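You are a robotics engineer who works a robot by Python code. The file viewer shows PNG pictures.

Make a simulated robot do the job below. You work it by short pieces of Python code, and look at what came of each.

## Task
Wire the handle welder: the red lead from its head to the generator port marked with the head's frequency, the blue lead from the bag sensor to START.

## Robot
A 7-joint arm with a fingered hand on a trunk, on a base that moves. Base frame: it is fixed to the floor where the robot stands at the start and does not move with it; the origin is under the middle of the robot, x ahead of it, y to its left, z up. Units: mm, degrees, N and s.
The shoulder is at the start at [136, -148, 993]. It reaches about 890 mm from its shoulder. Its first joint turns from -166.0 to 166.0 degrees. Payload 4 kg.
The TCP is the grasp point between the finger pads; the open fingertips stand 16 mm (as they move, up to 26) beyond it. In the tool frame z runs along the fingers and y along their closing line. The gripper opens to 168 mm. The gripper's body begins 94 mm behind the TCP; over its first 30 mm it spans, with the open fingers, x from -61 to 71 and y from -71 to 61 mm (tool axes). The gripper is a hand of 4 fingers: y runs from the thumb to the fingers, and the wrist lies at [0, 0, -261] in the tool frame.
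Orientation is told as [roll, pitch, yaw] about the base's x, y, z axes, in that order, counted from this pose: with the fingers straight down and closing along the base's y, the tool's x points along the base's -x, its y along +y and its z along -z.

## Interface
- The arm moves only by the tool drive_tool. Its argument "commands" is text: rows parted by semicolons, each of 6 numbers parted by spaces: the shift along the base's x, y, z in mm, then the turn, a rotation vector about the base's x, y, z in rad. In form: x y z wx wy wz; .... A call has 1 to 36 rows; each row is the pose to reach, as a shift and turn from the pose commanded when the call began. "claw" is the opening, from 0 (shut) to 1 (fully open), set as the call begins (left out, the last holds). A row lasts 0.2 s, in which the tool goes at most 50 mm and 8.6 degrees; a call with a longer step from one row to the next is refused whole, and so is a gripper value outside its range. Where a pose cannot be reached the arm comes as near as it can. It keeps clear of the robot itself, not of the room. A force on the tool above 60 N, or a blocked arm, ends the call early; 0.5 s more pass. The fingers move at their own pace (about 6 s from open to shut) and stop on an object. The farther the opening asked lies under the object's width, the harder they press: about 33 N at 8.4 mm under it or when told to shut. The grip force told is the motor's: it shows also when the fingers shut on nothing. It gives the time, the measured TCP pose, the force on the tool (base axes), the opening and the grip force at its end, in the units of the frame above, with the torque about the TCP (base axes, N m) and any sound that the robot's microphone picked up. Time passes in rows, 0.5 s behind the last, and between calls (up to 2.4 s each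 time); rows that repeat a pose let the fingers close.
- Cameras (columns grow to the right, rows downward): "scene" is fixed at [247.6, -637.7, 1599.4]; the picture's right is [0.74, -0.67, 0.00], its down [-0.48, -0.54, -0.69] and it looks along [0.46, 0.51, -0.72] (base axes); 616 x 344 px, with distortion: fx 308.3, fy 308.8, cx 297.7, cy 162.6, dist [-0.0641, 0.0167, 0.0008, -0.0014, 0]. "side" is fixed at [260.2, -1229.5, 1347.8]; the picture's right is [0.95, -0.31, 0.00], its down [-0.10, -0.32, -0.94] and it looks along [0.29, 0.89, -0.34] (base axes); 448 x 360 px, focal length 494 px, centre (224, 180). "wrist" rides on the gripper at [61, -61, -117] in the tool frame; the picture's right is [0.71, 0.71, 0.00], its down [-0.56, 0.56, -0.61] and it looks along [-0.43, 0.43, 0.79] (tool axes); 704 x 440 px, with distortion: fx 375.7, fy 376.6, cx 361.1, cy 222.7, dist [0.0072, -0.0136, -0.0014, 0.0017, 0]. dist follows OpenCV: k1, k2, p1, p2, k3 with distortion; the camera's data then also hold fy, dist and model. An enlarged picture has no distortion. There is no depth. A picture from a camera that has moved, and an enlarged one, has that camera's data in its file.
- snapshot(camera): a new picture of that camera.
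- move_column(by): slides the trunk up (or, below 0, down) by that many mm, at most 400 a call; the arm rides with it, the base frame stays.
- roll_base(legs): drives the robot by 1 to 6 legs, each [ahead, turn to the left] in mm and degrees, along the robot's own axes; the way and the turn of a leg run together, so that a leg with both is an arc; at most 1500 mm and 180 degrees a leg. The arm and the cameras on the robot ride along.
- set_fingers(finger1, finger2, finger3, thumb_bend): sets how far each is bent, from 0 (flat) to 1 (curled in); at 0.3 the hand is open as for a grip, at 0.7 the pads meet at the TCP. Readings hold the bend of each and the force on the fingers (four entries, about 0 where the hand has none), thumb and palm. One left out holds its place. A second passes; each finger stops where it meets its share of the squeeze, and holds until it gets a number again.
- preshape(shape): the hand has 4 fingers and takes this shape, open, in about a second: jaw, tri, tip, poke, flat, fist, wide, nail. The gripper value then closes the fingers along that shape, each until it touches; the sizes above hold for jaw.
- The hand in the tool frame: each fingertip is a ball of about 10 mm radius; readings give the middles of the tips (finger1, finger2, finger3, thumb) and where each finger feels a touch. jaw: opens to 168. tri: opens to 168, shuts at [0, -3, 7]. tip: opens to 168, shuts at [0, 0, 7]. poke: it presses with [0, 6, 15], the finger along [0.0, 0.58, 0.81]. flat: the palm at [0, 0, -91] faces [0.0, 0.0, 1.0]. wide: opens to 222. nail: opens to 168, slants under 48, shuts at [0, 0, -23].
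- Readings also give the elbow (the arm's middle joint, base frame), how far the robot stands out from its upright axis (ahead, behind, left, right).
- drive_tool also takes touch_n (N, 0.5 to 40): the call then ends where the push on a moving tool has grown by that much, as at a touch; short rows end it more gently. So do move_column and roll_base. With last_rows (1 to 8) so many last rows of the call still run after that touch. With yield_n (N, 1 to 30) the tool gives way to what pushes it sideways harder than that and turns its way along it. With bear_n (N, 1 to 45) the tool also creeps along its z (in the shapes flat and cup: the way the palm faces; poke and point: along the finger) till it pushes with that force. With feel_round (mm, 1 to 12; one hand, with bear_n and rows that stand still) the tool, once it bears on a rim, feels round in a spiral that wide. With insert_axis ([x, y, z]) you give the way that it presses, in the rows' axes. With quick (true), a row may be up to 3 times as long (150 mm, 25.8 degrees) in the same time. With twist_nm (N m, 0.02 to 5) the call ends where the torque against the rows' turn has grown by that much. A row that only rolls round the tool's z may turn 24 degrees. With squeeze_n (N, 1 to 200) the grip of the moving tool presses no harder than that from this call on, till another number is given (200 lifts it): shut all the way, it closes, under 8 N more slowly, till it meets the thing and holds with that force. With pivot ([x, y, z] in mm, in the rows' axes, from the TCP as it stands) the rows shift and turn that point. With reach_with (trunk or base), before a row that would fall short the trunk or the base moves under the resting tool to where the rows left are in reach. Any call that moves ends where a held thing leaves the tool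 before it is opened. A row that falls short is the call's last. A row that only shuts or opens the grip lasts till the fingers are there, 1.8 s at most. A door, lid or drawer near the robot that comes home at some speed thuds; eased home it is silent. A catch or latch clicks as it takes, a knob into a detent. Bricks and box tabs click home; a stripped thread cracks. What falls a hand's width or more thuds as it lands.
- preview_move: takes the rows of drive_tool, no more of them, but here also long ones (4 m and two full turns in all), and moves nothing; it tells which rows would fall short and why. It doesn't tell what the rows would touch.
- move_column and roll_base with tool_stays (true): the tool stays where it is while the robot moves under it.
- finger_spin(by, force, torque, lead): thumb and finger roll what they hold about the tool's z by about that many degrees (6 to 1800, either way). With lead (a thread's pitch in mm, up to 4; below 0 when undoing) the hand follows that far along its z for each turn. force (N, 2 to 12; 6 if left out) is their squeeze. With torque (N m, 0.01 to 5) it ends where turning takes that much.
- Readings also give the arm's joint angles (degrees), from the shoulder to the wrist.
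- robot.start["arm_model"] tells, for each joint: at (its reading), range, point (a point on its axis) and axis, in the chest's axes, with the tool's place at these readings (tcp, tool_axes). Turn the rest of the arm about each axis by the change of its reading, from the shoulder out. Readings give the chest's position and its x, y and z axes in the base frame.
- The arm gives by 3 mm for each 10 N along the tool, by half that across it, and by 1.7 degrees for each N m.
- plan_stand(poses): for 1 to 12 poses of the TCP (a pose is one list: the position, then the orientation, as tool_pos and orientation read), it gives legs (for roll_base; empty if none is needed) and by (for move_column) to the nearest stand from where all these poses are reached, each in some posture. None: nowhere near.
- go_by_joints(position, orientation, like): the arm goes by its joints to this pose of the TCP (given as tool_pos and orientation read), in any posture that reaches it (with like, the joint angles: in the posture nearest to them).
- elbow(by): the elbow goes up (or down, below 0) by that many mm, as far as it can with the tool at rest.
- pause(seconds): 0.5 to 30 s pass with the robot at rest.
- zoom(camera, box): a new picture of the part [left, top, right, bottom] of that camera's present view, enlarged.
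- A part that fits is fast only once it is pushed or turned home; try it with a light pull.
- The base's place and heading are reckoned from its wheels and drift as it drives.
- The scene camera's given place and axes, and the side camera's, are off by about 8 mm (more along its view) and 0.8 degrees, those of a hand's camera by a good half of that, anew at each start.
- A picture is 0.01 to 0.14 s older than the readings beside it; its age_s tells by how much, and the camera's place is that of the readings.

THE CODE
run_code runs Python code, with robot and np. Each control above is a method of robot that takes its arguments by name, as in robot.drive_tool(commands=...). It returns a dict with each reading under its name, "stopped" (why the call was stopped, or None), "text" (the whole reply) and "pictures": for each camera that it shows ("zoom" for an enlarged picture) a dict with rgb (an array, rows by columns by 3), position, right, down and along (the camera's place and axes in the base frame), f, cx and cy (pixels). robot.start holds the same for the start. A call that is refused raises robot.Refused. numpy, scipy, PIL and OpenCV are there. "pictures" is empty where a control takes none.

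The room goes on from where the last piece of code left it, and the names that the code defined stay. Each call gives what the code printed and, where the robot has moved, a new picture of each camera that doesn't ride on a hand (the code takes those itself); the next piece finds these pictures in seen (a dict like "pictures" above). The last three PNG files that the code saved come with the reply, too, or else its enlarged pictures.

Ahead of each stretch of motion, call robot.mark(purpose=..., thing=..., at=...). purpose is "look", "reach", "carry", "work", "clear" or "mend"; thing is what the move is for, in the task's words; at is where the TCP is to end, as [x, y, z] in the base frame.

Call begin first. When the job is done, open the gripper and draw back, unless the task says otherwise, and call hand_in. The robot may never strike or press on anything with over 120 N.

Request:
begin()

```text
The code runs in /workdir/runs/start0.
t: 0.0
tool_pos: [348.1, -295.3, 1155.7]
orientation: [0.1, 0.1, 0.1]
wrist_force: [0.3, -0.2, -0.2]
ft_torque: [0.0, -0.01, 0.01]
opening: 167.9
grasp_force: 0.1
shape: jaw
bend: [0.3, 0.3, 0.3, 0.3]
finger forces: [0.1, 0.0, 0.0, 0.0, 0.1, 0.1]
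fingertips: [[92.0, 0.2, 7.7], [0.3, 93.7, 6.5], [-93.6, 0.2, 6.7], [-0.5, -92.8, 7.0]]
joint angles: [62.9, -28.1, -12.1, 93.2, 0.0, 98.8, -124.8]
elbow: [119.4, -136.2, 1335.5]
trunk travel left (down, up): [-557.0, 33.0]
robot x, y, heading: [2.2, 2.6, 0.1]
stands out: [452.0, 255.0, 267.0, 400.0]
chest position: [0.0, 0.2, 1073.2]
chest axes: [[1.0, 0.0, 0.0], [0.0, 1.0, 0.0], [0.0, 0.0, 1.0]]
at 0 s; pictures: scene, side
```

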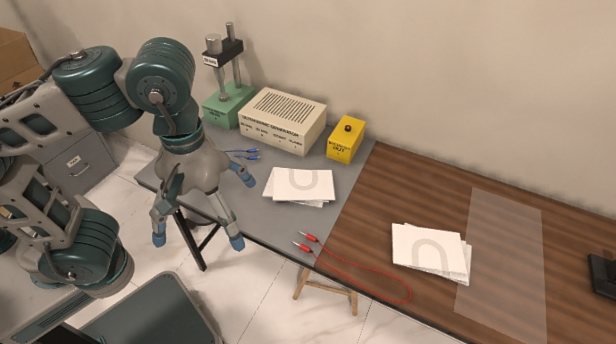

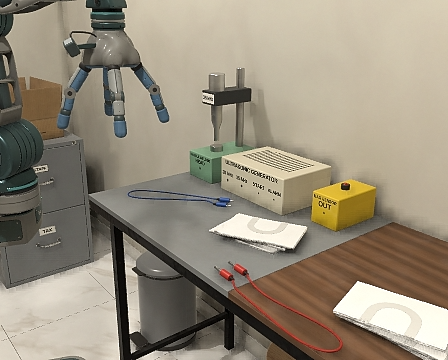

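```python
from PIL import Image
import cv2, json
print({k:v for k,v in robot.start.items() if k not in ('pictures','text')})
for c,p in robot.start['pictures'].items(): print(c,{k:v for k,v in p.items() if k!='rgb'})
def sv(p,n,s=1):
    im=Image.fromarray(np.asarray(p['rgb']).astype('uint8'))
    if s!=1: im=im.resize((int(im.width*s),int(im.height*s)),Image.LANCZOS)
    im.save(n)
def zm(c,b,n=None):
    p=robot.zoom(camera=c,box=b)['pictures']['zoom']
    if n: sv(p,n)
    return p
z1=zm('side',[180,60,300,200],'a.png')
z2=zm('side',[210,135,320,225],'b.png')
z3=zm('scene',[190,60,380,180],'c.png')
print({k:v for k,v in z1.items() if k!='rgb'},z1['rgb'].shape)
```

```text
{'stopped': None, 't': 0.0, 'tool_pos': [348.1, -295.3, 1155.7], 'orientation': [0.1, 0.1, 0.1], 'wrist_force': [0.3, -0.2, -0.2], 'ft_torque': [0.0, -0.01, 0.01], 'opening': 167.9, 'grasp_force': 0.1, 'shape': 'jaw', 'bend': [0.3, 0.3, 0.3, 0.3], 'finger forces': [0.1, 0.0, 0.0, 0.0, 0.1, 0.1], 'fingertips': [[92.0, 0.2, 7.7], [0.3, 93.7, 6.5], [-93.6, 0.2, 6.7], [-0.5, -92.8, 7.0]], 'joint angles': [62.9, -28.1, -12.1, 93.2, 0.0, 98.8, -124.8], 'elbow': [119.4, -136.2, 1335.5], 'trunk travel left (down, up)': [-557.0, 33.0], 'robot x, y, heading': [2.2, 2.6, 0.1], 'stands out': [452.0, 255.0, 267.0, 400.0], 'chest position': [0.0, 0.2, 1073.2], 'chest axes': [[1.0, 0.0, 0.0], [0.0, 1.0, 0.0], [0.0, 0.0, 1.0]], 'arm_model': {'at': [62.93, -28.12, -12.06, 93.22, -0.03, 98.84, -124.79], 'range': [[-164.0, 164.0], [-135.0, 135.0], [-84.0, 118.0], [2.0, 147.0], [-84.0, 84.0], [-115.0, 115.0], [-172.0, 172.0]], 'point': [[60.0, 0.0, -159.7], [135.6, -147.8, -79.7], [135.6, -147.8, 0.1], [119.4, -136.5, 264.1], [286.5, -252.7, 332.1], [347.3, -294.9, 343.6], [347.3, -294.9, 273.6]], 'axis': [[0.0, 0.0, -1.0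], [0.0, 0.0, -1.0], [0.5709, 0.821, 0.0], [0.5709, 0.821, 0.0], [0.1262, -0.0878, -0.9881], [0.5705, 0.8213, -0.0001], [0.0, -0.0002, -1.0]], 'slides': [False, False, False, False, False, False, False], 'tcp': [347.3, -295.0, 82.8], 'tool_axes': [[-1.0, -0.0001, 0.0], [-0.0001, 1.0, -0.0002], [0.0, -0.0002, -1.0]]}}
scene {'position': array([ 247.6, -637.7, 1599.4]), 'right': array([ 0.7413, -0.6712,  0.    ]), 'down': array([-0.485 , -0.5356, -0.6913]), 'along': array([ 0.464 ,  0.5125, -0.7226]), 'f': 308.3, 'cx': 297.7, 'cy': 162.6, 'fy': 308.8, 'dist': array([-0.0641,  0.0167,  0.0008, -0.0014,  0.    ]), 'model': 'radial', 'age_s': 0.064}
wrist {'position': array([ 284.5, -356.3, 1272. ]), 'right': array([-0.7064,  0.7078,  0.0009]), 'down': array([0.5589, 0.557 , 0.6144]), 'along': array([ 0.4343,  0.4345, -0.789 ]), 'f': 375.7, 'cx': 361.1, 'cy': 222.7, 'fy': 376.6, 'dist': array([ 0.0072, -0.0136, -0.0014,  0.0017,  0.    ]), 'model': 'radial', 'age_s': 0.044}
side {'position': array([  260.2, -1229.5,  1347.8]), 'right': array([ 0.9505, -0.3108,  0.    ]), 'down': array([-0.1049, -0.3209, -0.9413]), 'along': array([ 0.2925,  0.8947, -0.3376]), 'f': 494.5, 'cx': 224.0, 'cy': 180.0, 'age_s': 0.047}
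{'position': array([  260.2, -1229.5,  1347.8]), 'right': array([ 0.9505, -0.3108,  0.    ]), 'down': array([-0.1049, -0.3209, -0.9413]), 'along': array([ 0.2925,  0.8947, -0.3376]), 'f': 1271.7, 'cx': 182.9, 'cy': 308.6, 'age_s': 0.047} (360, 448, 3)
at 0 s; pictures: a.png, b.png, c.png
```

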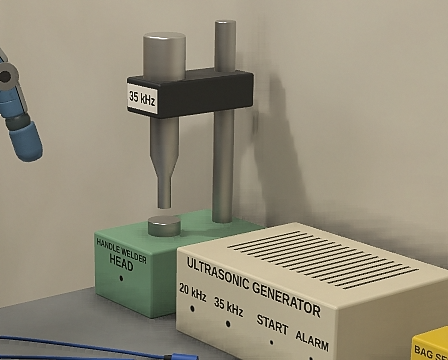

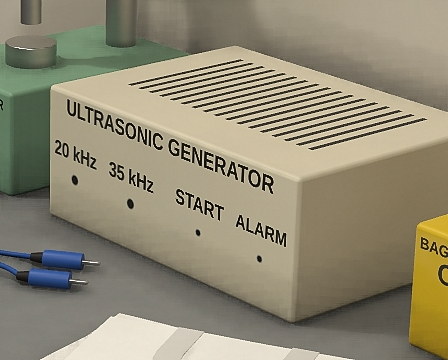

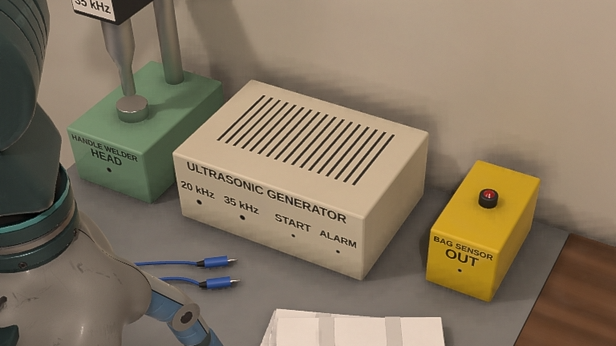

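```python
z4=zm('side',[205,245,285,305],'a.png')
z5=zm('scene',[280,215,360,265],'b.png')
w=robot.snapshot(camera='wrist')['pictures']['wrist']; sv(w,'c.png',1.5)
```

```text
at 0 s; pictures: a.png, b.png, c.png
```

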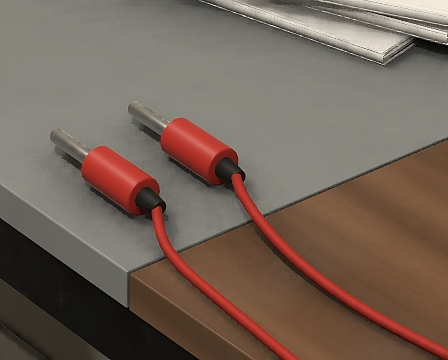

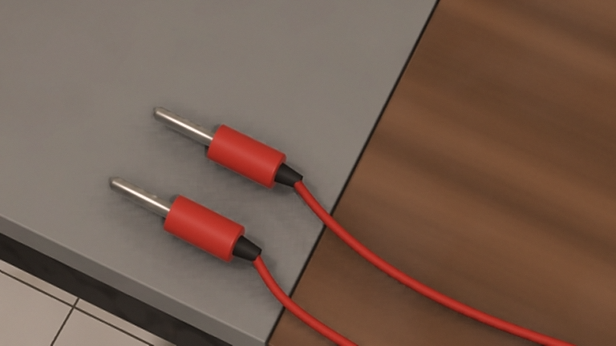

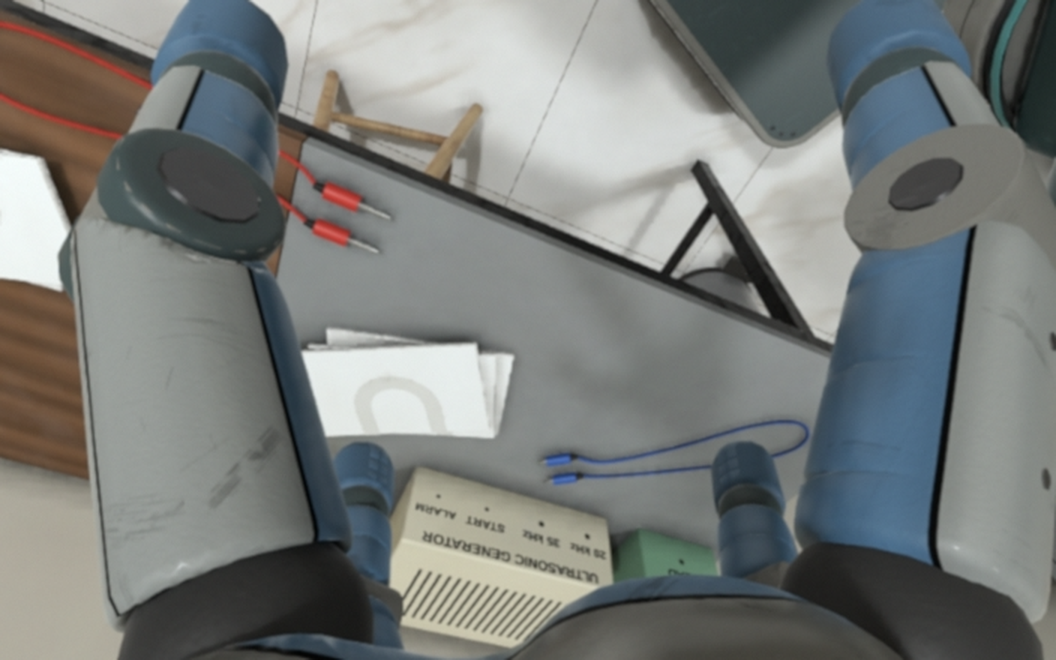

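```python
Z={}
Z['w_gen']=zm('wrist',[265,300,425,400]); Z['w_red']=zm('wrist',[180,105,292,175]); Z['w_blue']=zm('wrist',[345,285,457,355])
for k in Z: print(k,{a:b for a,b in Z[k].items() if a!='rgb'},Z[k]['rgb'].shape)
sv(Z['w_gen'],'a.png',2);sv(Z['w_red'],'b.png',2);sv(Z['w_blue'],'c.png',2)
```

```text
w_gen {'position': array([ 284.5, -356.3, 1272. ]), 'right': array([-0.7064,  0.7078,  0.0009]), 'down': array([0.5589, 0.557 , 0.6144]), 'along': array([ 0.4343,  0.4345, -0.789 ]), 'f': 1650.4, 'cx': 423.5, 'cy': -338.1, 'age_s': 0.044} (442, 704, 3)
w_red {'position': array([ 284.5, -356.3, 1272. ]), 'right': array([-0.7064,  0.7078,  0.0009]), 'down': array([0.5589, 0.557 , 0.6144]), 'along': array([ 0.4343,  0.4345, -0.789 ]), 'f': 2357.9, 'cx': 1137.8, 'cy': 737.6, 'age_s': 0.044} (442, 704, 3)
w_blue {'position': array([ 284.5, -356.3, 1272. ]), 'right': array([-0.7064,  0.7078,  0.0009]), 'down': array([0.5589, 0.557 , 0.6144]), 'along': array([ 0.4343,  0.4345, -0.789 ]), 'f': 2363.3, 'cx': 101.6, 'cy': -390.3, 'age_s': 0.044} (442, 704, 3)
at 0 s; pictures: a.png, b.png, c.png
```

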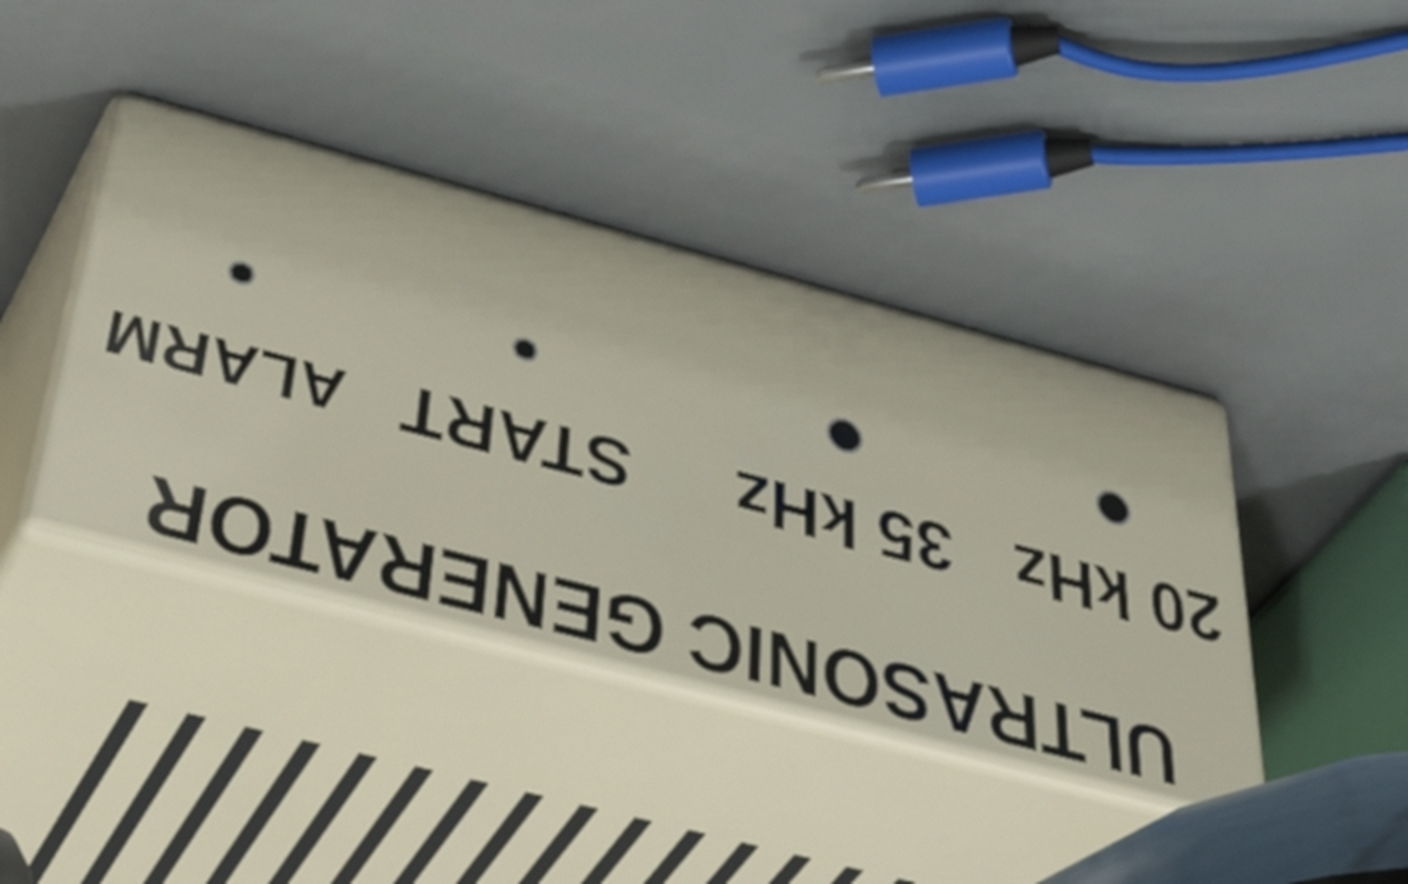

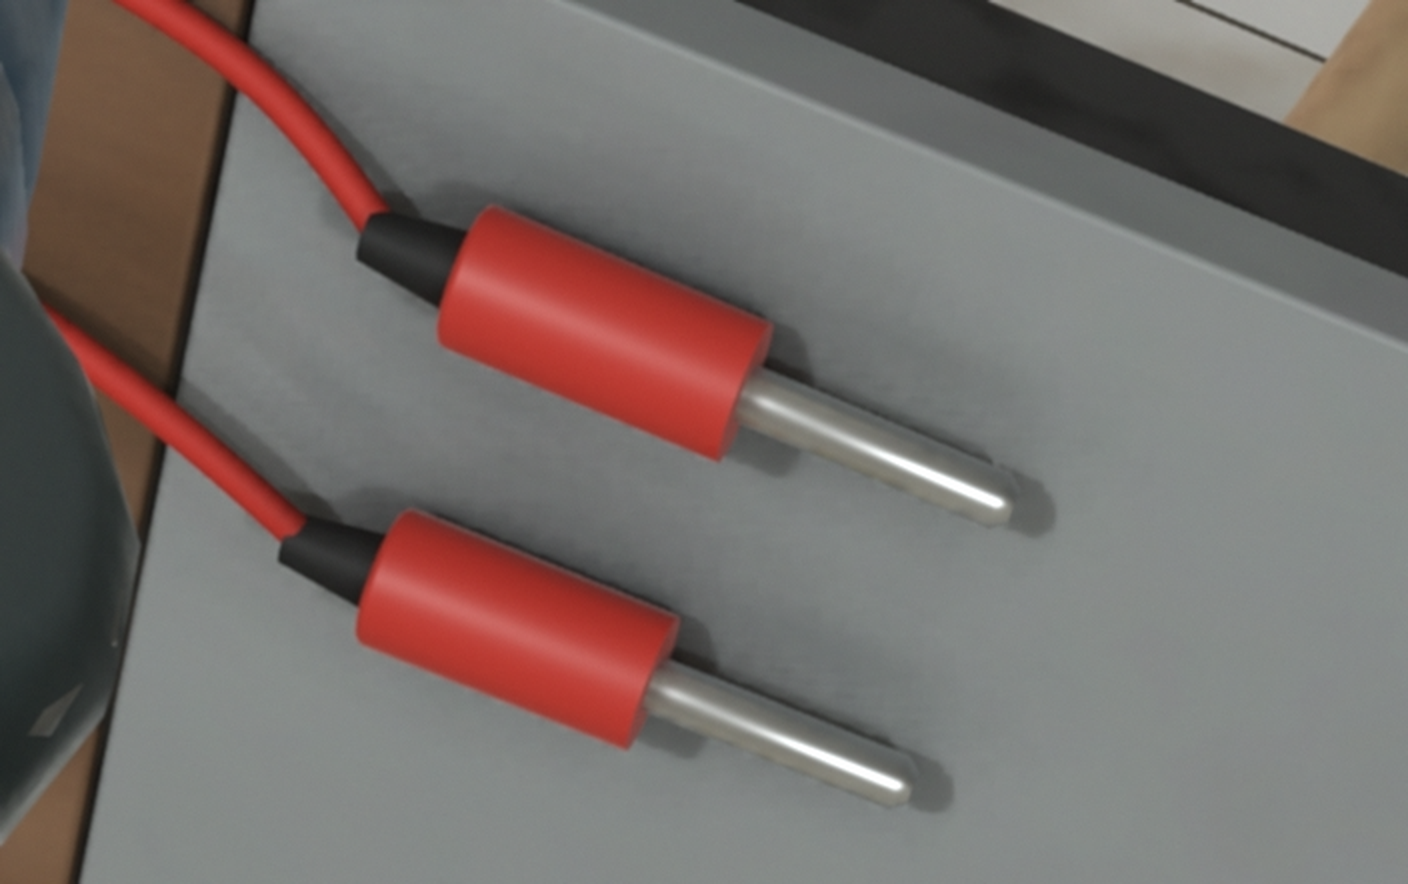

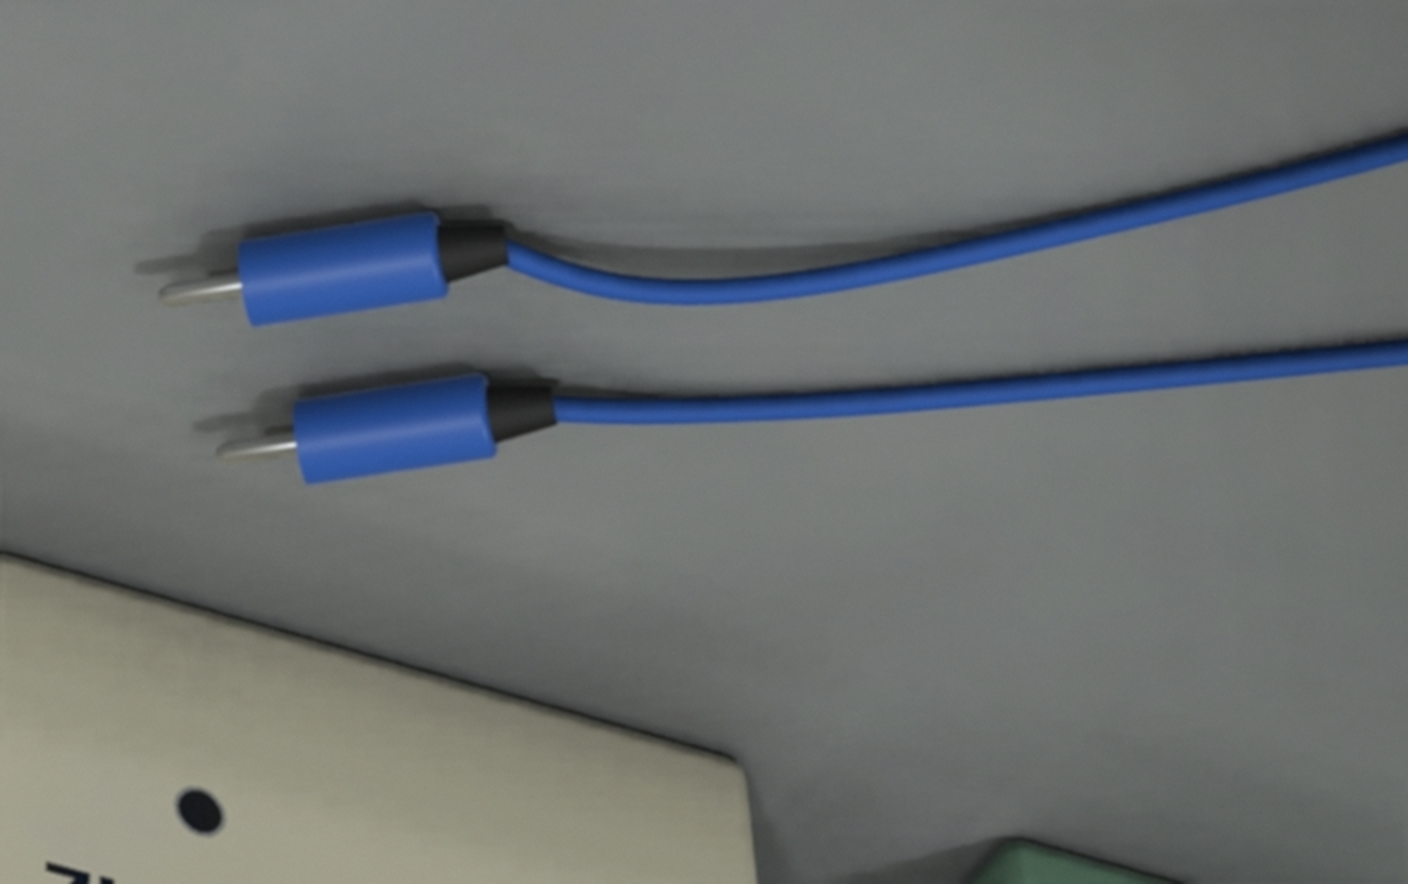

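```python
Z['s_gen']=zm('scene',[200,100,304,158]); Z['s_sen']=zm('scene',[265,112,369,170]); Z['s_blue']=zm('scene',[195,128,299,186]); Z['s_red']=z5
sv(Z['s_gen'],'a.png',2);sv(Z['s_sen'],'b.png',2);sv(Z['s_blue'],'c.png',2)
```

```text
at 0 s; pictures: a.png, b.png, c.png
```

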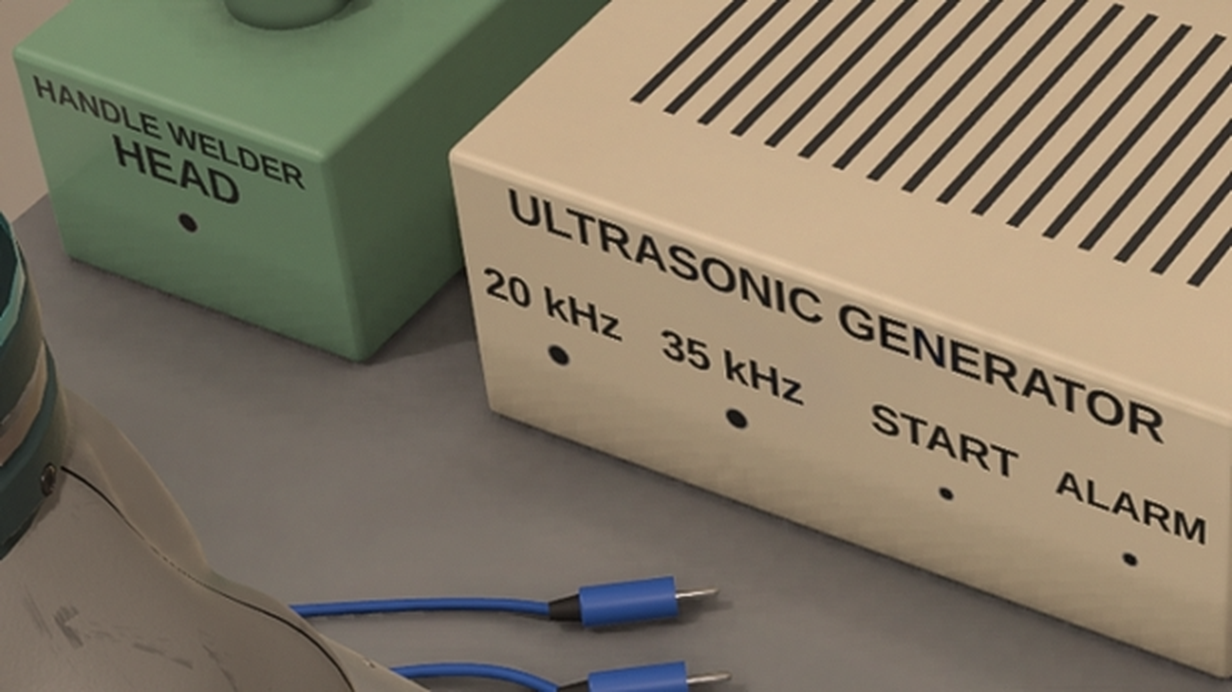

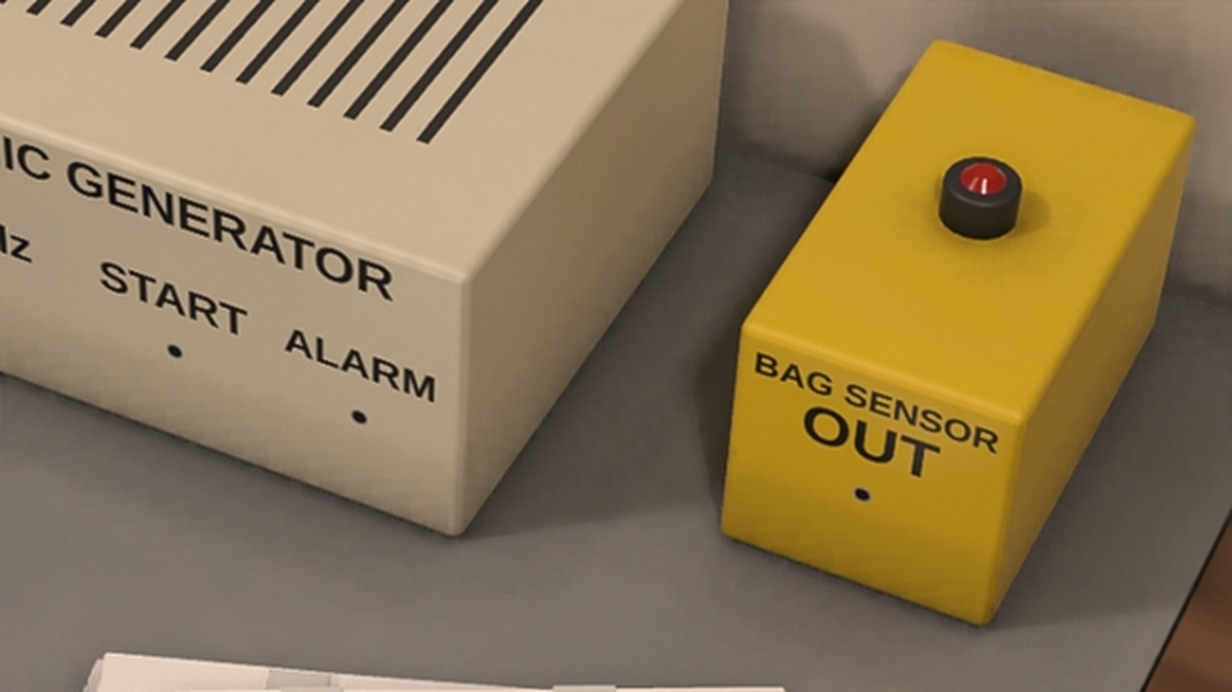

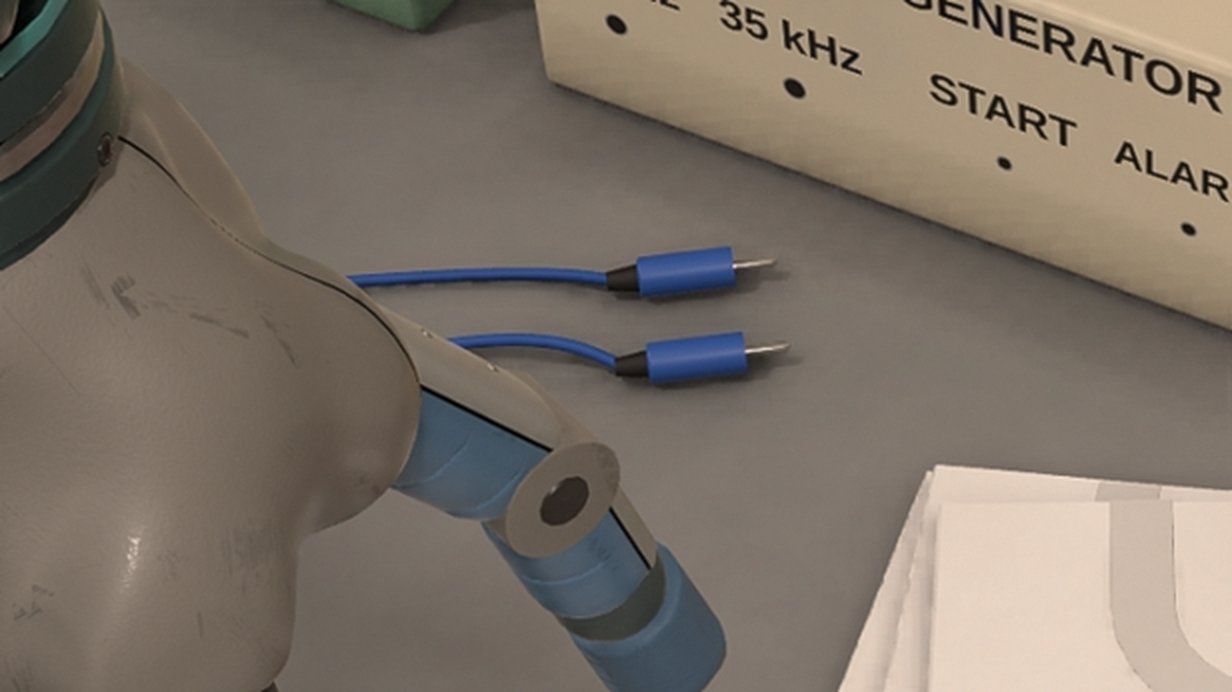

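```python
Z['d_gen']=zm('side',[185,150,260,210]); Z['d_sen']=zm('side',[255,165,345,237]); Z['d_blue']=zm('side',[115,150,240,250]); Z['d_red']=z4
sv(Z['d_gen'],'a.png',2);sv(Z['d_sen'],'b.png',2);sv(Z['d_blue'],'c.png',2)
```

```text
at 0 s; pictures: a.png, b.png, c.png
```

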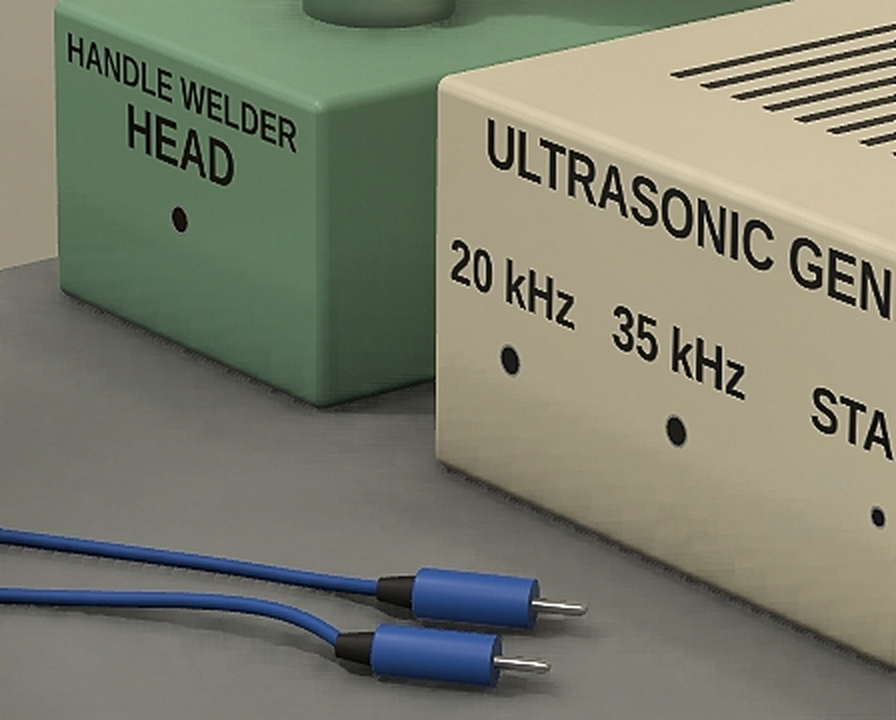

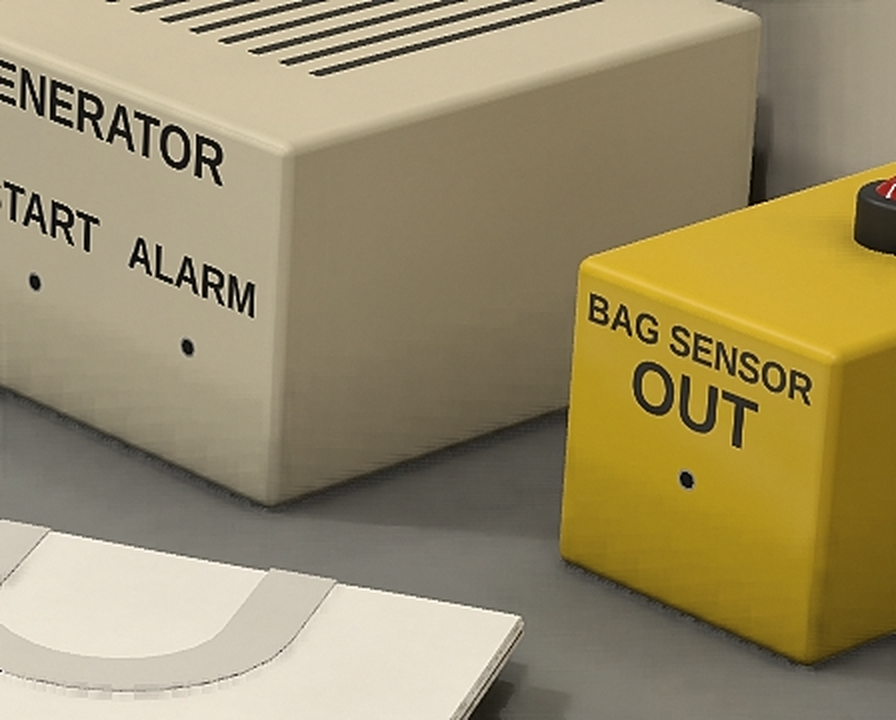

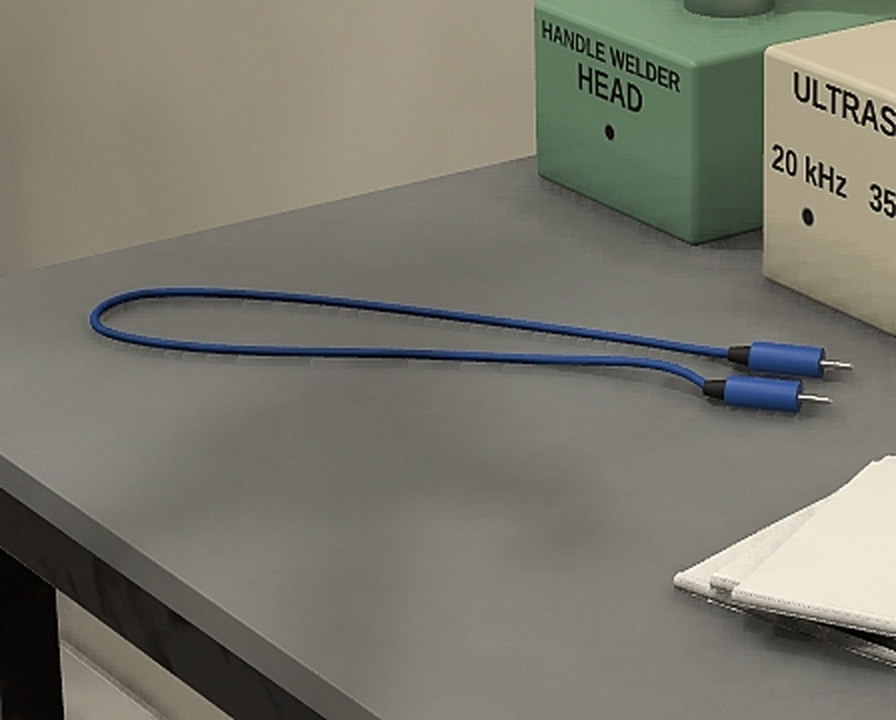

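```python
from scipy.spatial.transform import Rotation as Rot
from scipy.optimize import least_squares
from scipy import ndimage as ndi
np.set_printoptions(precision=2,suppress=True,linewidth=160)
def blob(p,u,v,r=12):
    g=np.asarray(p['rgb']).astype(float).max(2)
    u0,v0=int(u),int(v); x0,y0=max(u0-r,0),max(v0-r,0)
    s=g[y0:v0+r+1,x0:u0+r+1]
    lo=g[v0-1:v0+2,u0-1:u0+2].min(); hi=np.median(s)
    m=s<(lo+hi)/2; L,n=ndi.label(m); l=L[v0-y0,u0-x0]
    assert l>0
    mm=ndi.binary_dilation(L==l,iterations=2)
    wt=np.clip((hi-s)/(hi-lo),0,1)*mm; wt[wt<0.2]=0
    cy,cx=ndi.center_of_mass(wt)
    return cx+x0+.5,cy+y0+.5
OBS=[]
def ob(name,cam,p,U,V,s=2,dark=False,sig=1.0,r=12):
    u,v=U/s,V/s
    if dark: u,v=blob(p,u,v,r)
    OBS.append((name,cam,{k:p[k] for k in p if k!='rgb'},u,v,sig))
CE={c:np.zeros(6) for c in ('scene','side','wrist')}
def camof(p,cam,ce=None):
    e=(ce or CE)[cam]
    R=np.stack([p['right'],p['down'],p['along']],1); U_,_,V_=np.linalg.svd(R); R=U_@V_
    return np.array(p['position'])+R@e[:3], R@Rot.from_rotvec(np.radians(e[3:])).as_matrix()
def proj(X,p,cam,ce=None):
    c,R=camof(p,cam,ce); q=(np.asarray(X)-c)@R
    x,y=q[...,0]/q[...,2],q[...,1]/q[...,2]
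    if p.get('dist') is not None:
        k1,k2,p1,p2,k3=p['dist']; r2=x*x+y*y; k=1+k1*r2+k2*r2*r2
        x,y=x*k+2*p1*x*y+p2*(r2+2*x*x), y*k+p1*(r2+2*y*y)+2*p2*x*y
    return np.stack([p['f']*x+p['cx'],p.get('fy',p['f'])*y+p['cy']],-1)
def ray(p,cam,u,v):
    c,R=camof(p,cam)
    if p.get('dist') is not None:
        K=np.array([[p['f'],0,p['cx']],[0,p['fy'],p['cy']],[0,0,1]])
        x,y=cv2.undistortPoints(np.array([[[u,v]]],float),K,np.array(p['dist']))[0,0]
    else: x,y=(u-p['cx'])/p['f'],(v-p['cy'])/p['f']
    d=R@np.array([x,y,1]); return c,d/np.linalg.norm(d)
def onz(p,cam,U,V,z,s=2):
    c,d=ray(p,cam,U/s,V/s); return c+d*(z-c[2])/d[2]
def tri(rs):
    A=sum(np.eye(3)-np.outer(d,d) for c,d in rs); b=sum((np.eye(3)-np.outer(d,d))@c for c,d in rs)
    X=np.linalg.solve(A,b); return X,[round(float(np.linalg.norm(np.cross(X-c,d))),2) for c,d in rs]
Z['w_head']=zm('wrist',[390,335,502,405]); sv(Z['w_head'],'a.png',2); sv(z4,'b.png',2); sv(z5,'c.png',2)
for n,U,V in [('alarm',241,272),('start',525,349),('k35',845,435),('k20',1113,507)]: ob(n,'wrist',Z['w_gen'],U,V,dark=True,sig=.5)
for n,U,V in [('alarm',1130,560),('start',946,493),('k35',737,419),('k20',559,355),('head',188,222)]: ob(n,'scene',Z['s_gen'],U,V,dark=True,sig=.5,r=9)
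for n,U,V in [('out',862,494)]: ob(n,'scene',Z['s_sen'],U,V,dark=True,sig=.5,r=7)
for n,U,V in [('start',878,517),('k35',676,431),('k20',510,360),('head',180,219)]: ob(n,'side',Z['d_gen'],U,V,dark=True,sig=.5)
for n,U,V in [('alarm',187,347),('out',686,480)]: ob(n,'side',Z['d_sen'],U,V,dark=True,sig=.5)
# plugs: b1 nearer the generator, b2 nearer robot; r1 nearer table edge
for n,U,V in [('b1t',216,454),('b1e',555,405),('b2t',159,297),('b2e',507,245)]: ob(n,'wrist',Z['w_blue'],U,V,sig=1.5)
for n,U,V in [('b1t',777,261),('b1e',607,281),('b2t',790,346),('b2e',616,368)]: ob(n,'scene',Z['s_blue'],U,V)
for n,U,V in [('b1t',588,610),('b1e',378,589),('b2t',551,667),('b2e',337,647)]: ob(n,'side',Z['d_gen'],U,V)
for n,U,V in [('r1t',1015,503),('r1e',366,236),('r2t',914,785),('r2e',291,538)]: ob(n,'wrist',Z['w_red'],U,V,sig=2)
for n,U,V in [('r1t',109,182),('r1e',259,254),('r2t',153,111),('r2e',300,181)]: ob(n,'scene',z5,U,V,s=1,sig=1.5)
for n,U,V in [('r1t',52,134),('r1e',159,207),('r2t',130,106),('r2e',238,176)]: ob(n,'side',z4,U,V,s=1,sig=1.5)
P={}
def ba(extra=None,verbose=True):
    names=sorted({o[0] for o in OBS}); names=[n for n in names if sum(o[0]==n for o in OBS)>1]
    X0=[tri([ray(o[2],o[1],o[3],o[4]) for o in OBS if o[0]==n])[0] for n in names]
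    cs=['scene','side','wrist']
    sg={'scene':np.array([4,4,7,.5,.5,.5]),'side':np.array([4,4,7,.5,.5,.5]),'wrist':np.array([2.2,2.2,4,.28,.28,.28])}
    def un(x): return {c:x[6*i:6*i+6] for i,c in enumerate(cs)},{n:x[18+3*i:21+3*i] for i,n in enumerate(names)}
    def f(x):
        ce,pp=un(x); r=[ce[c]/sg[c] for c in cs]
        for n,c,p,u,v,s in OBS:
            if n in pp: r.append((proj(pp[n],p,c,ce)-[u,v])/s)
        if extra: r.append(np.array(extra(ce,pp)))
        return np.concatenate(r)
    s=least_squares(f,np.concatenate([CE[c] for c in cs]+X0),loss='soft_l1',f_scale=2)
    ce,pp=un(s.x); CE.update(ce); P.update(pp)
    sd=np.sqrt(np.diag(np.linalg.inv(s.jac.T@s.jac))); sce,spp=un(sd)
    if verbose:
        for c in cs: print(c,ce[c],sce[c])
        for n in names: print(n,pp[n],spp[n],[round(float(np.linalg.norm(proj(pp[n],o[2],o[1])-o[3:5])),1) for o in OBS if o[0]==n])
def ex(ce,pp):
    return [(pp['k20'][2]-pp['alarm'][2])/.1,(pp['k35'][2]-pp['start'][2])/.1,(pp['b1t'][2]+pp['b1e'][2]-pp['r1t'][2]-pp['r1e'][2]+2)/2]
ba(ex)
```

```text
scene [-1.75  0.51 -1.44  0.45  0.45  0.19] [2.83 3.23 3.84 0.24 0.22 0.21]
side [ 1.75 -0.52  0.8   0.54 -0.21 -0.4 ] [3.22 3.36 5.95 0.14 0.19 0.23]
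wrist [-0.1  -0.16  0.07  0.17  0.02  0.09] [2.04 2.06 3.41 0.23 0.23 0.18]
alarm [799.29 -26.65 833.9 ] [5.59 5.58 5.  ] [0.1, 0.2, 0.1]
b1e [669.93 106.56 800.45] [5.03 6.68 5.09] [0.5, 0.4, 0.0]
b1t [716.13  77.71 800.19] [5.27 6.46 5.12] [0.5, 0.4, 0.5]
b2e [649.42  73.62 799.84] [4.82 6.35 5.14] [0.5, 0.1, 0.4]
b2t [695.3   44.53 800.12] [5.05 6.13 5.15] [0.3, 0.1, 0.3]
head [674.92 315.83 833.92] [5.61 8.95 5.13] [0.0, 0.0]
k20 [726.76 172.78 833.91] [5.52 7.35 5.01] [0.1, 0.1, 0.1]
k35 [750.24 108.09 833.96] [5.52 6.7  5.  ] [0.1, 0.0, 0.1]
out [ 888.73 -155.03  833.77] [6.04 4.89 5.12] [0.1, 0.1]
r1e [ 566.18 -356.53  801.79] [3.62 3.47 4.84] [0.2, 0.9, 0.7]
r1t [ 543.35 -290.32  801.63] [3.57 3.63 4.86] [0.7, 0.8, 0.1]
r2e [ 602.59 -344.07  801.89] [3.83 3.56 4.85] [0.8, 1.3, 0.5]
r2t [ 580.11 -277.87  801.83] [3.78 3.73 4.85] [0.6, 1.0, 0.3]
start [776.81  34.96 833.96] [5.55 6.05 5.  ] [0.1, 0.1, 0.0]
at 0 s; pictures: a.png, b.png, c.png
```

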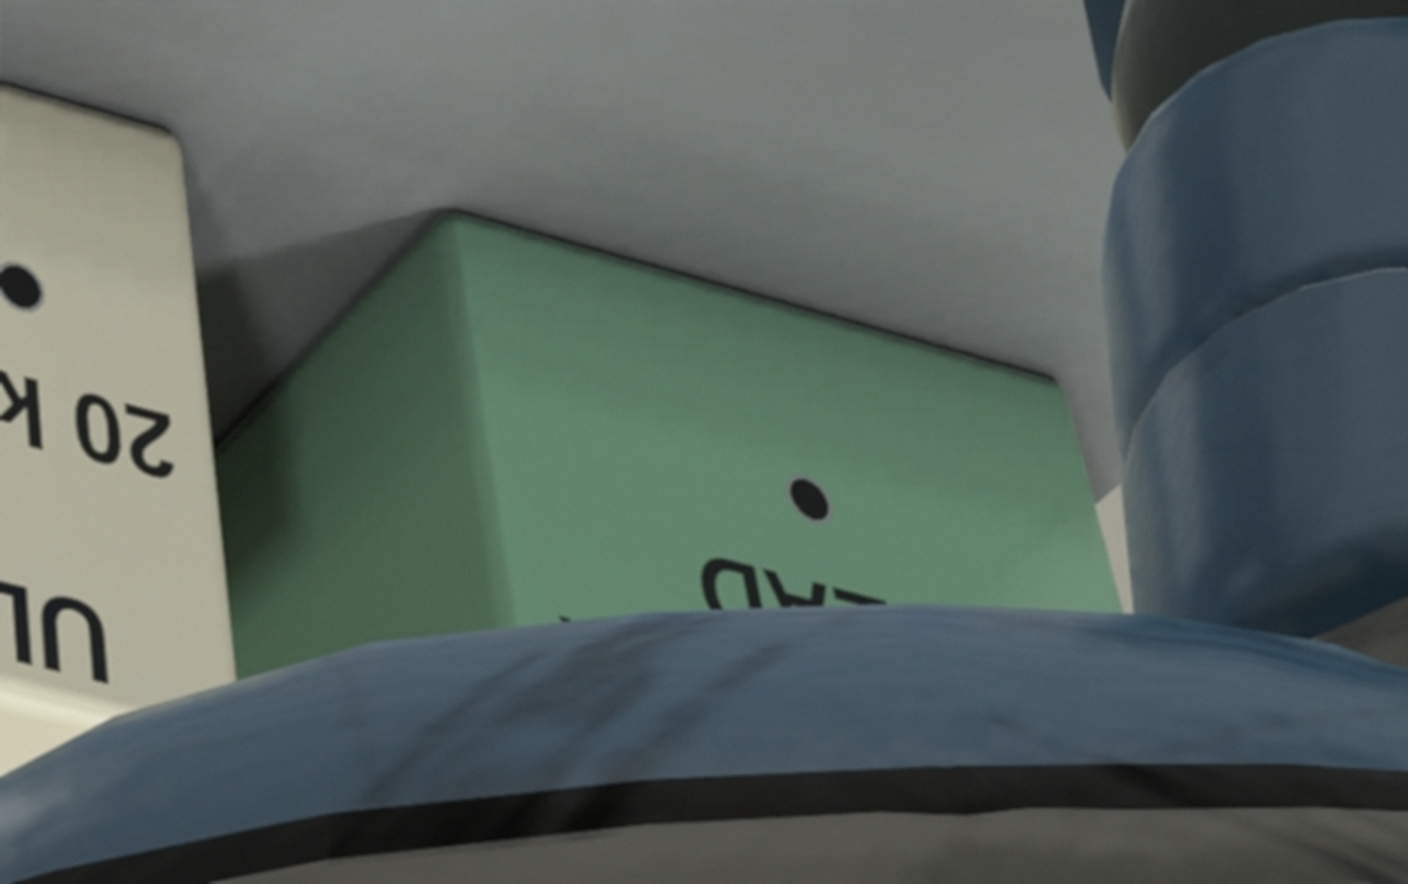

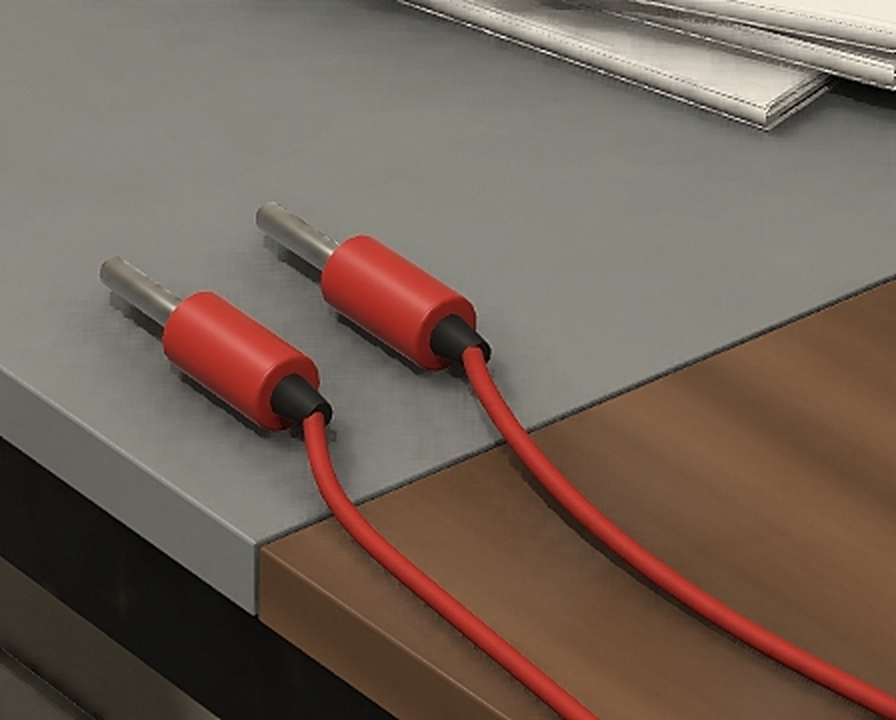

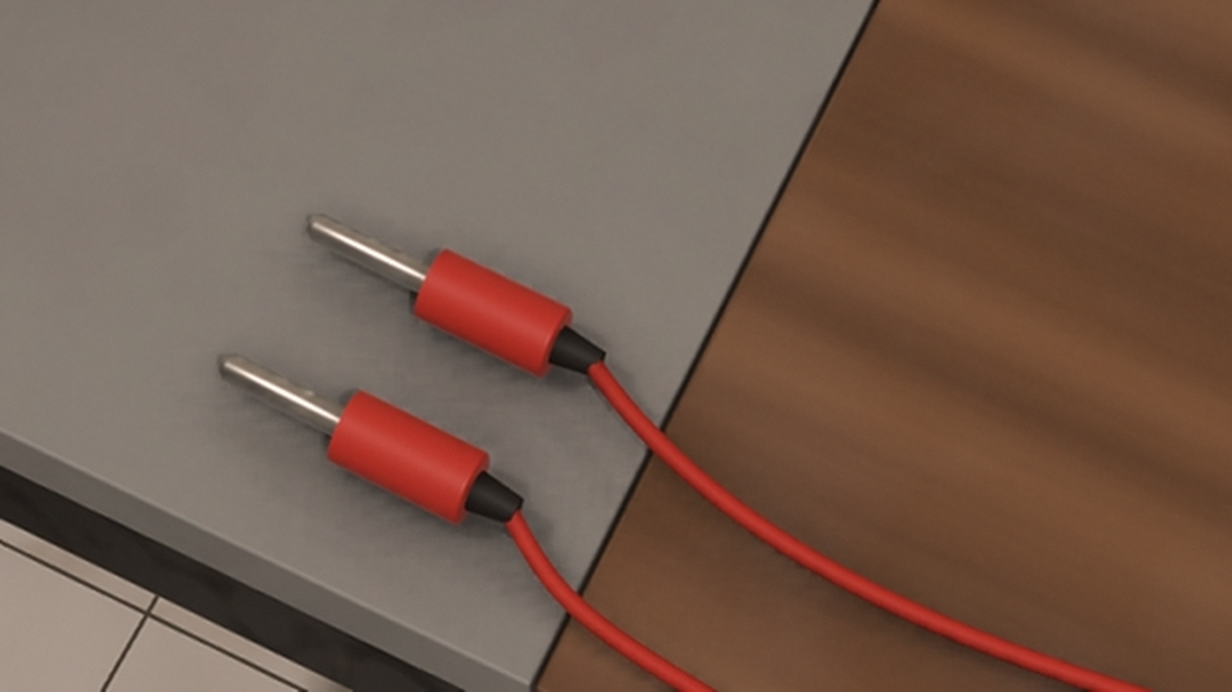

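```python
ob('head','wrist',Z['w_head'],809,499,dark=True,sig=.7,r=18); ba(ex,False)
Z['d_hand']=zm('side',[35,15,190,140]); sv(Z['d_hand'],'a.png',2)
Z['s_hand']=zm('scene',[100,135,315,255]); sv(Z['s_hand'],'b.png',2)
sv(z1,'c.png',2)
TZ=793.5
n_=np.array([np.cos(np.radians(20)),np.sin(np.radians(20)),0]); l_=np.array([-n_[1],n_[0],0]); up=np.array([0,0,1.])
def onpl(p,cam,U,V,X0,n,s=2):
    c,d=ray(p,cam,U/s,V/s); return c+d*((X0-c)@n)/(d@n)
def loc(X): X=np.array(X)-P['k35']; return np.array([X@n_,X@l_,X[2]])
for k in P: print(k,loc(P[k]))
print('gen top',loc(onpl(Z['d_gen'],'side',440,80,P['k35'],n_)),loc(onpl(Z['d_gen'],'side',438,462,P['k35'],n_)))
print('head top',loc(onpl(Z['d_gen'],'side',318,103,P['head'],n_)),loc(onpl(Z['d_gen'],'side',318,407,P['head'],n_)))
print('sens top',loc(onpl(Z['d_sen'],'side',835,355,P['out'],n_)),loc(onpl(Z['d_sen'],'side',810,665,P['out'],n_)))
for nm,U,V in [('anvil',164,218),('horn tip',164,207),('horn top',164,36),('label',142,97),('col',225,22)]: print(nm,loc(onpl(z1,'side',U,V,P['head'],l_,1)))
S0=robot.start['pictures']
for U,V in [(262,195),(274,167),(332,169),(336,200),(322,207)]: print('paper',loc(onz(S0['scene'],'scene',U,V,TZ+8,1)))
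for U,V in [(90,194),(228,293),(392,222)]: X=onz(S0['side'],'side',U,V,TZ,1);print('table',X,loc(X))
pts=[onz(S0['side'],'side',U,V,TZ+2,1) for U,V in [(233,280),(236,290),(262,312),(290,333),(318,349),(333,351),(342,344),(335,332),(305,316),(275,300),(255,287),(247,274)]]
print('red len',sum(np.linalg.norm(a-b) for a,b in zip(pts,pts[1:])),[loc(x) for x in pts])
pts=[onz(Z['d_blue'],'side',U,V,TZ+2) for U,V in [(728,353),(400,310),(200,291),(120,298),(93,320),(130,340),(250,351),(640,362),(704,388)]]
print('blue len',sum(np.linalg.norm(a-b) for a,b in zip(pts,pts[1:])),[loc(x) for x in pts])
for a,b in [((492,205),(438,340)),((773,324),(722,461)),((465,272),(747,392)),((747,392),(1015,503))]: print(np.linalg.norm(onz(Z['w_red'],'wrist',*a,801.7)-onz(Z['w_red'],'wrist',*b,801.7)))
for a,b in [((241,241),(252,325)),((246,283),(443,253)),((246,283),(159,297))]: print(np.linalg.norm(onz(Z['w_blue'],'wrist',*a,800)-onz(Z['w_blue'],'wrist',*b,800)))
```

```text
alarm [  -0.05 -143.55   -0.06]
b1e [-76.08  26.05 -33.54]
b1t [-42.5 -16.9 -33.8]
b2e [-106.65    2.08  -34.15]
b2t [-73.47 -40.99 -33.87]
head [  0.17 221.02   0.  ]
k20 [ 0.1  68.93 -0.06]
k35 [0. 0. 0.]
out [  40.14 -294.89   -0.2 ]
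r1e [-332.29 -374.04  -32.17]
r1t [-331.11 -303.98  -32.3 ]
r2e [-293.79 -374.77  -32.07]
r2t [-292.28 -304.84  -32.1 ]
start [ -0.08 -77.9   -0.  ]
gen top [-0.   99.85 70.11] [  0.   100.04 -37.75]
head top [  0.17 154.59  50.57] [  0.17 155.02 -37.65]
sens top [  40.14 -340.21   50.06] [  40.14 -340.92  -37.33]
anvil [ 70.74 221.02  71.02]
horn tip [ 70.73 221.02  86.14]
horn top [ 70.59 221.02 310.24]
label [ 35.53 221.02 236.12]
col [170.98 221.02 321.15]
paper [-225.02 -137.85  -32.17]
paper [ -97.86 -108.72  -32.17]
paper [ -11.06 -295.96  -32.17]
paper [-131.73 -361.23  -32.17]
paper [-177.98 -332.33  -32.17]
table [307.57 282.51 793.5 ] [-357.07  314.53  -40.17]
table [ 543.11 -389.39  793.5 ] [-365.55 -397.41  -40.17]
table [1087.03 -182.36  793.5 ] [ 216.38 -388.89  -40.17]
red len 618.4851975587886 [array([-327.2 , -366.07,  -38.17]), array([-347.25, -400.98,  -38.17]), array([-357.02, -492.39,  -38.17]), array([-360.55, -571.64,  -38.17]), array([-353.83, -632.49,  -38.17]), array([-337.4 , -651.65,  -38.17]), array([-310.39, -648.83,  -38.17]), array([-293.68, -619.03,  -38.17]), array([-300.71, -551.8 ,  -38.17]), array([-308.49, -477.28,  -38.17]), array([-308.15, -416.07,  -38.17]), array([-286.76, -364.91,  -38.17])]
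blue len 604.846528411839 [array([-68.5 ,  36.51, -38.17]), array([-152.63,  164.84,  -38.17]), array([-211.08,  238.85,  -38.17]), array([-243.74,  252.27,  -38.17]), array([-266.08,  234.78,  -38.17]), array([-264.66,  203.49,  -38.17]), array([-230.02,  161.14,  -38.17]), array([-104.59,   50.61,  -38.17]), array([-100.48,   10.63,  -38.17])]
17.58059042580952
17.906179318715974
30.167783281586328
29.5228765640393
19.765312242769316
30.693050605519964
13.709652854224514
at 0 s; pictures: a.png, b.png, c.png
```

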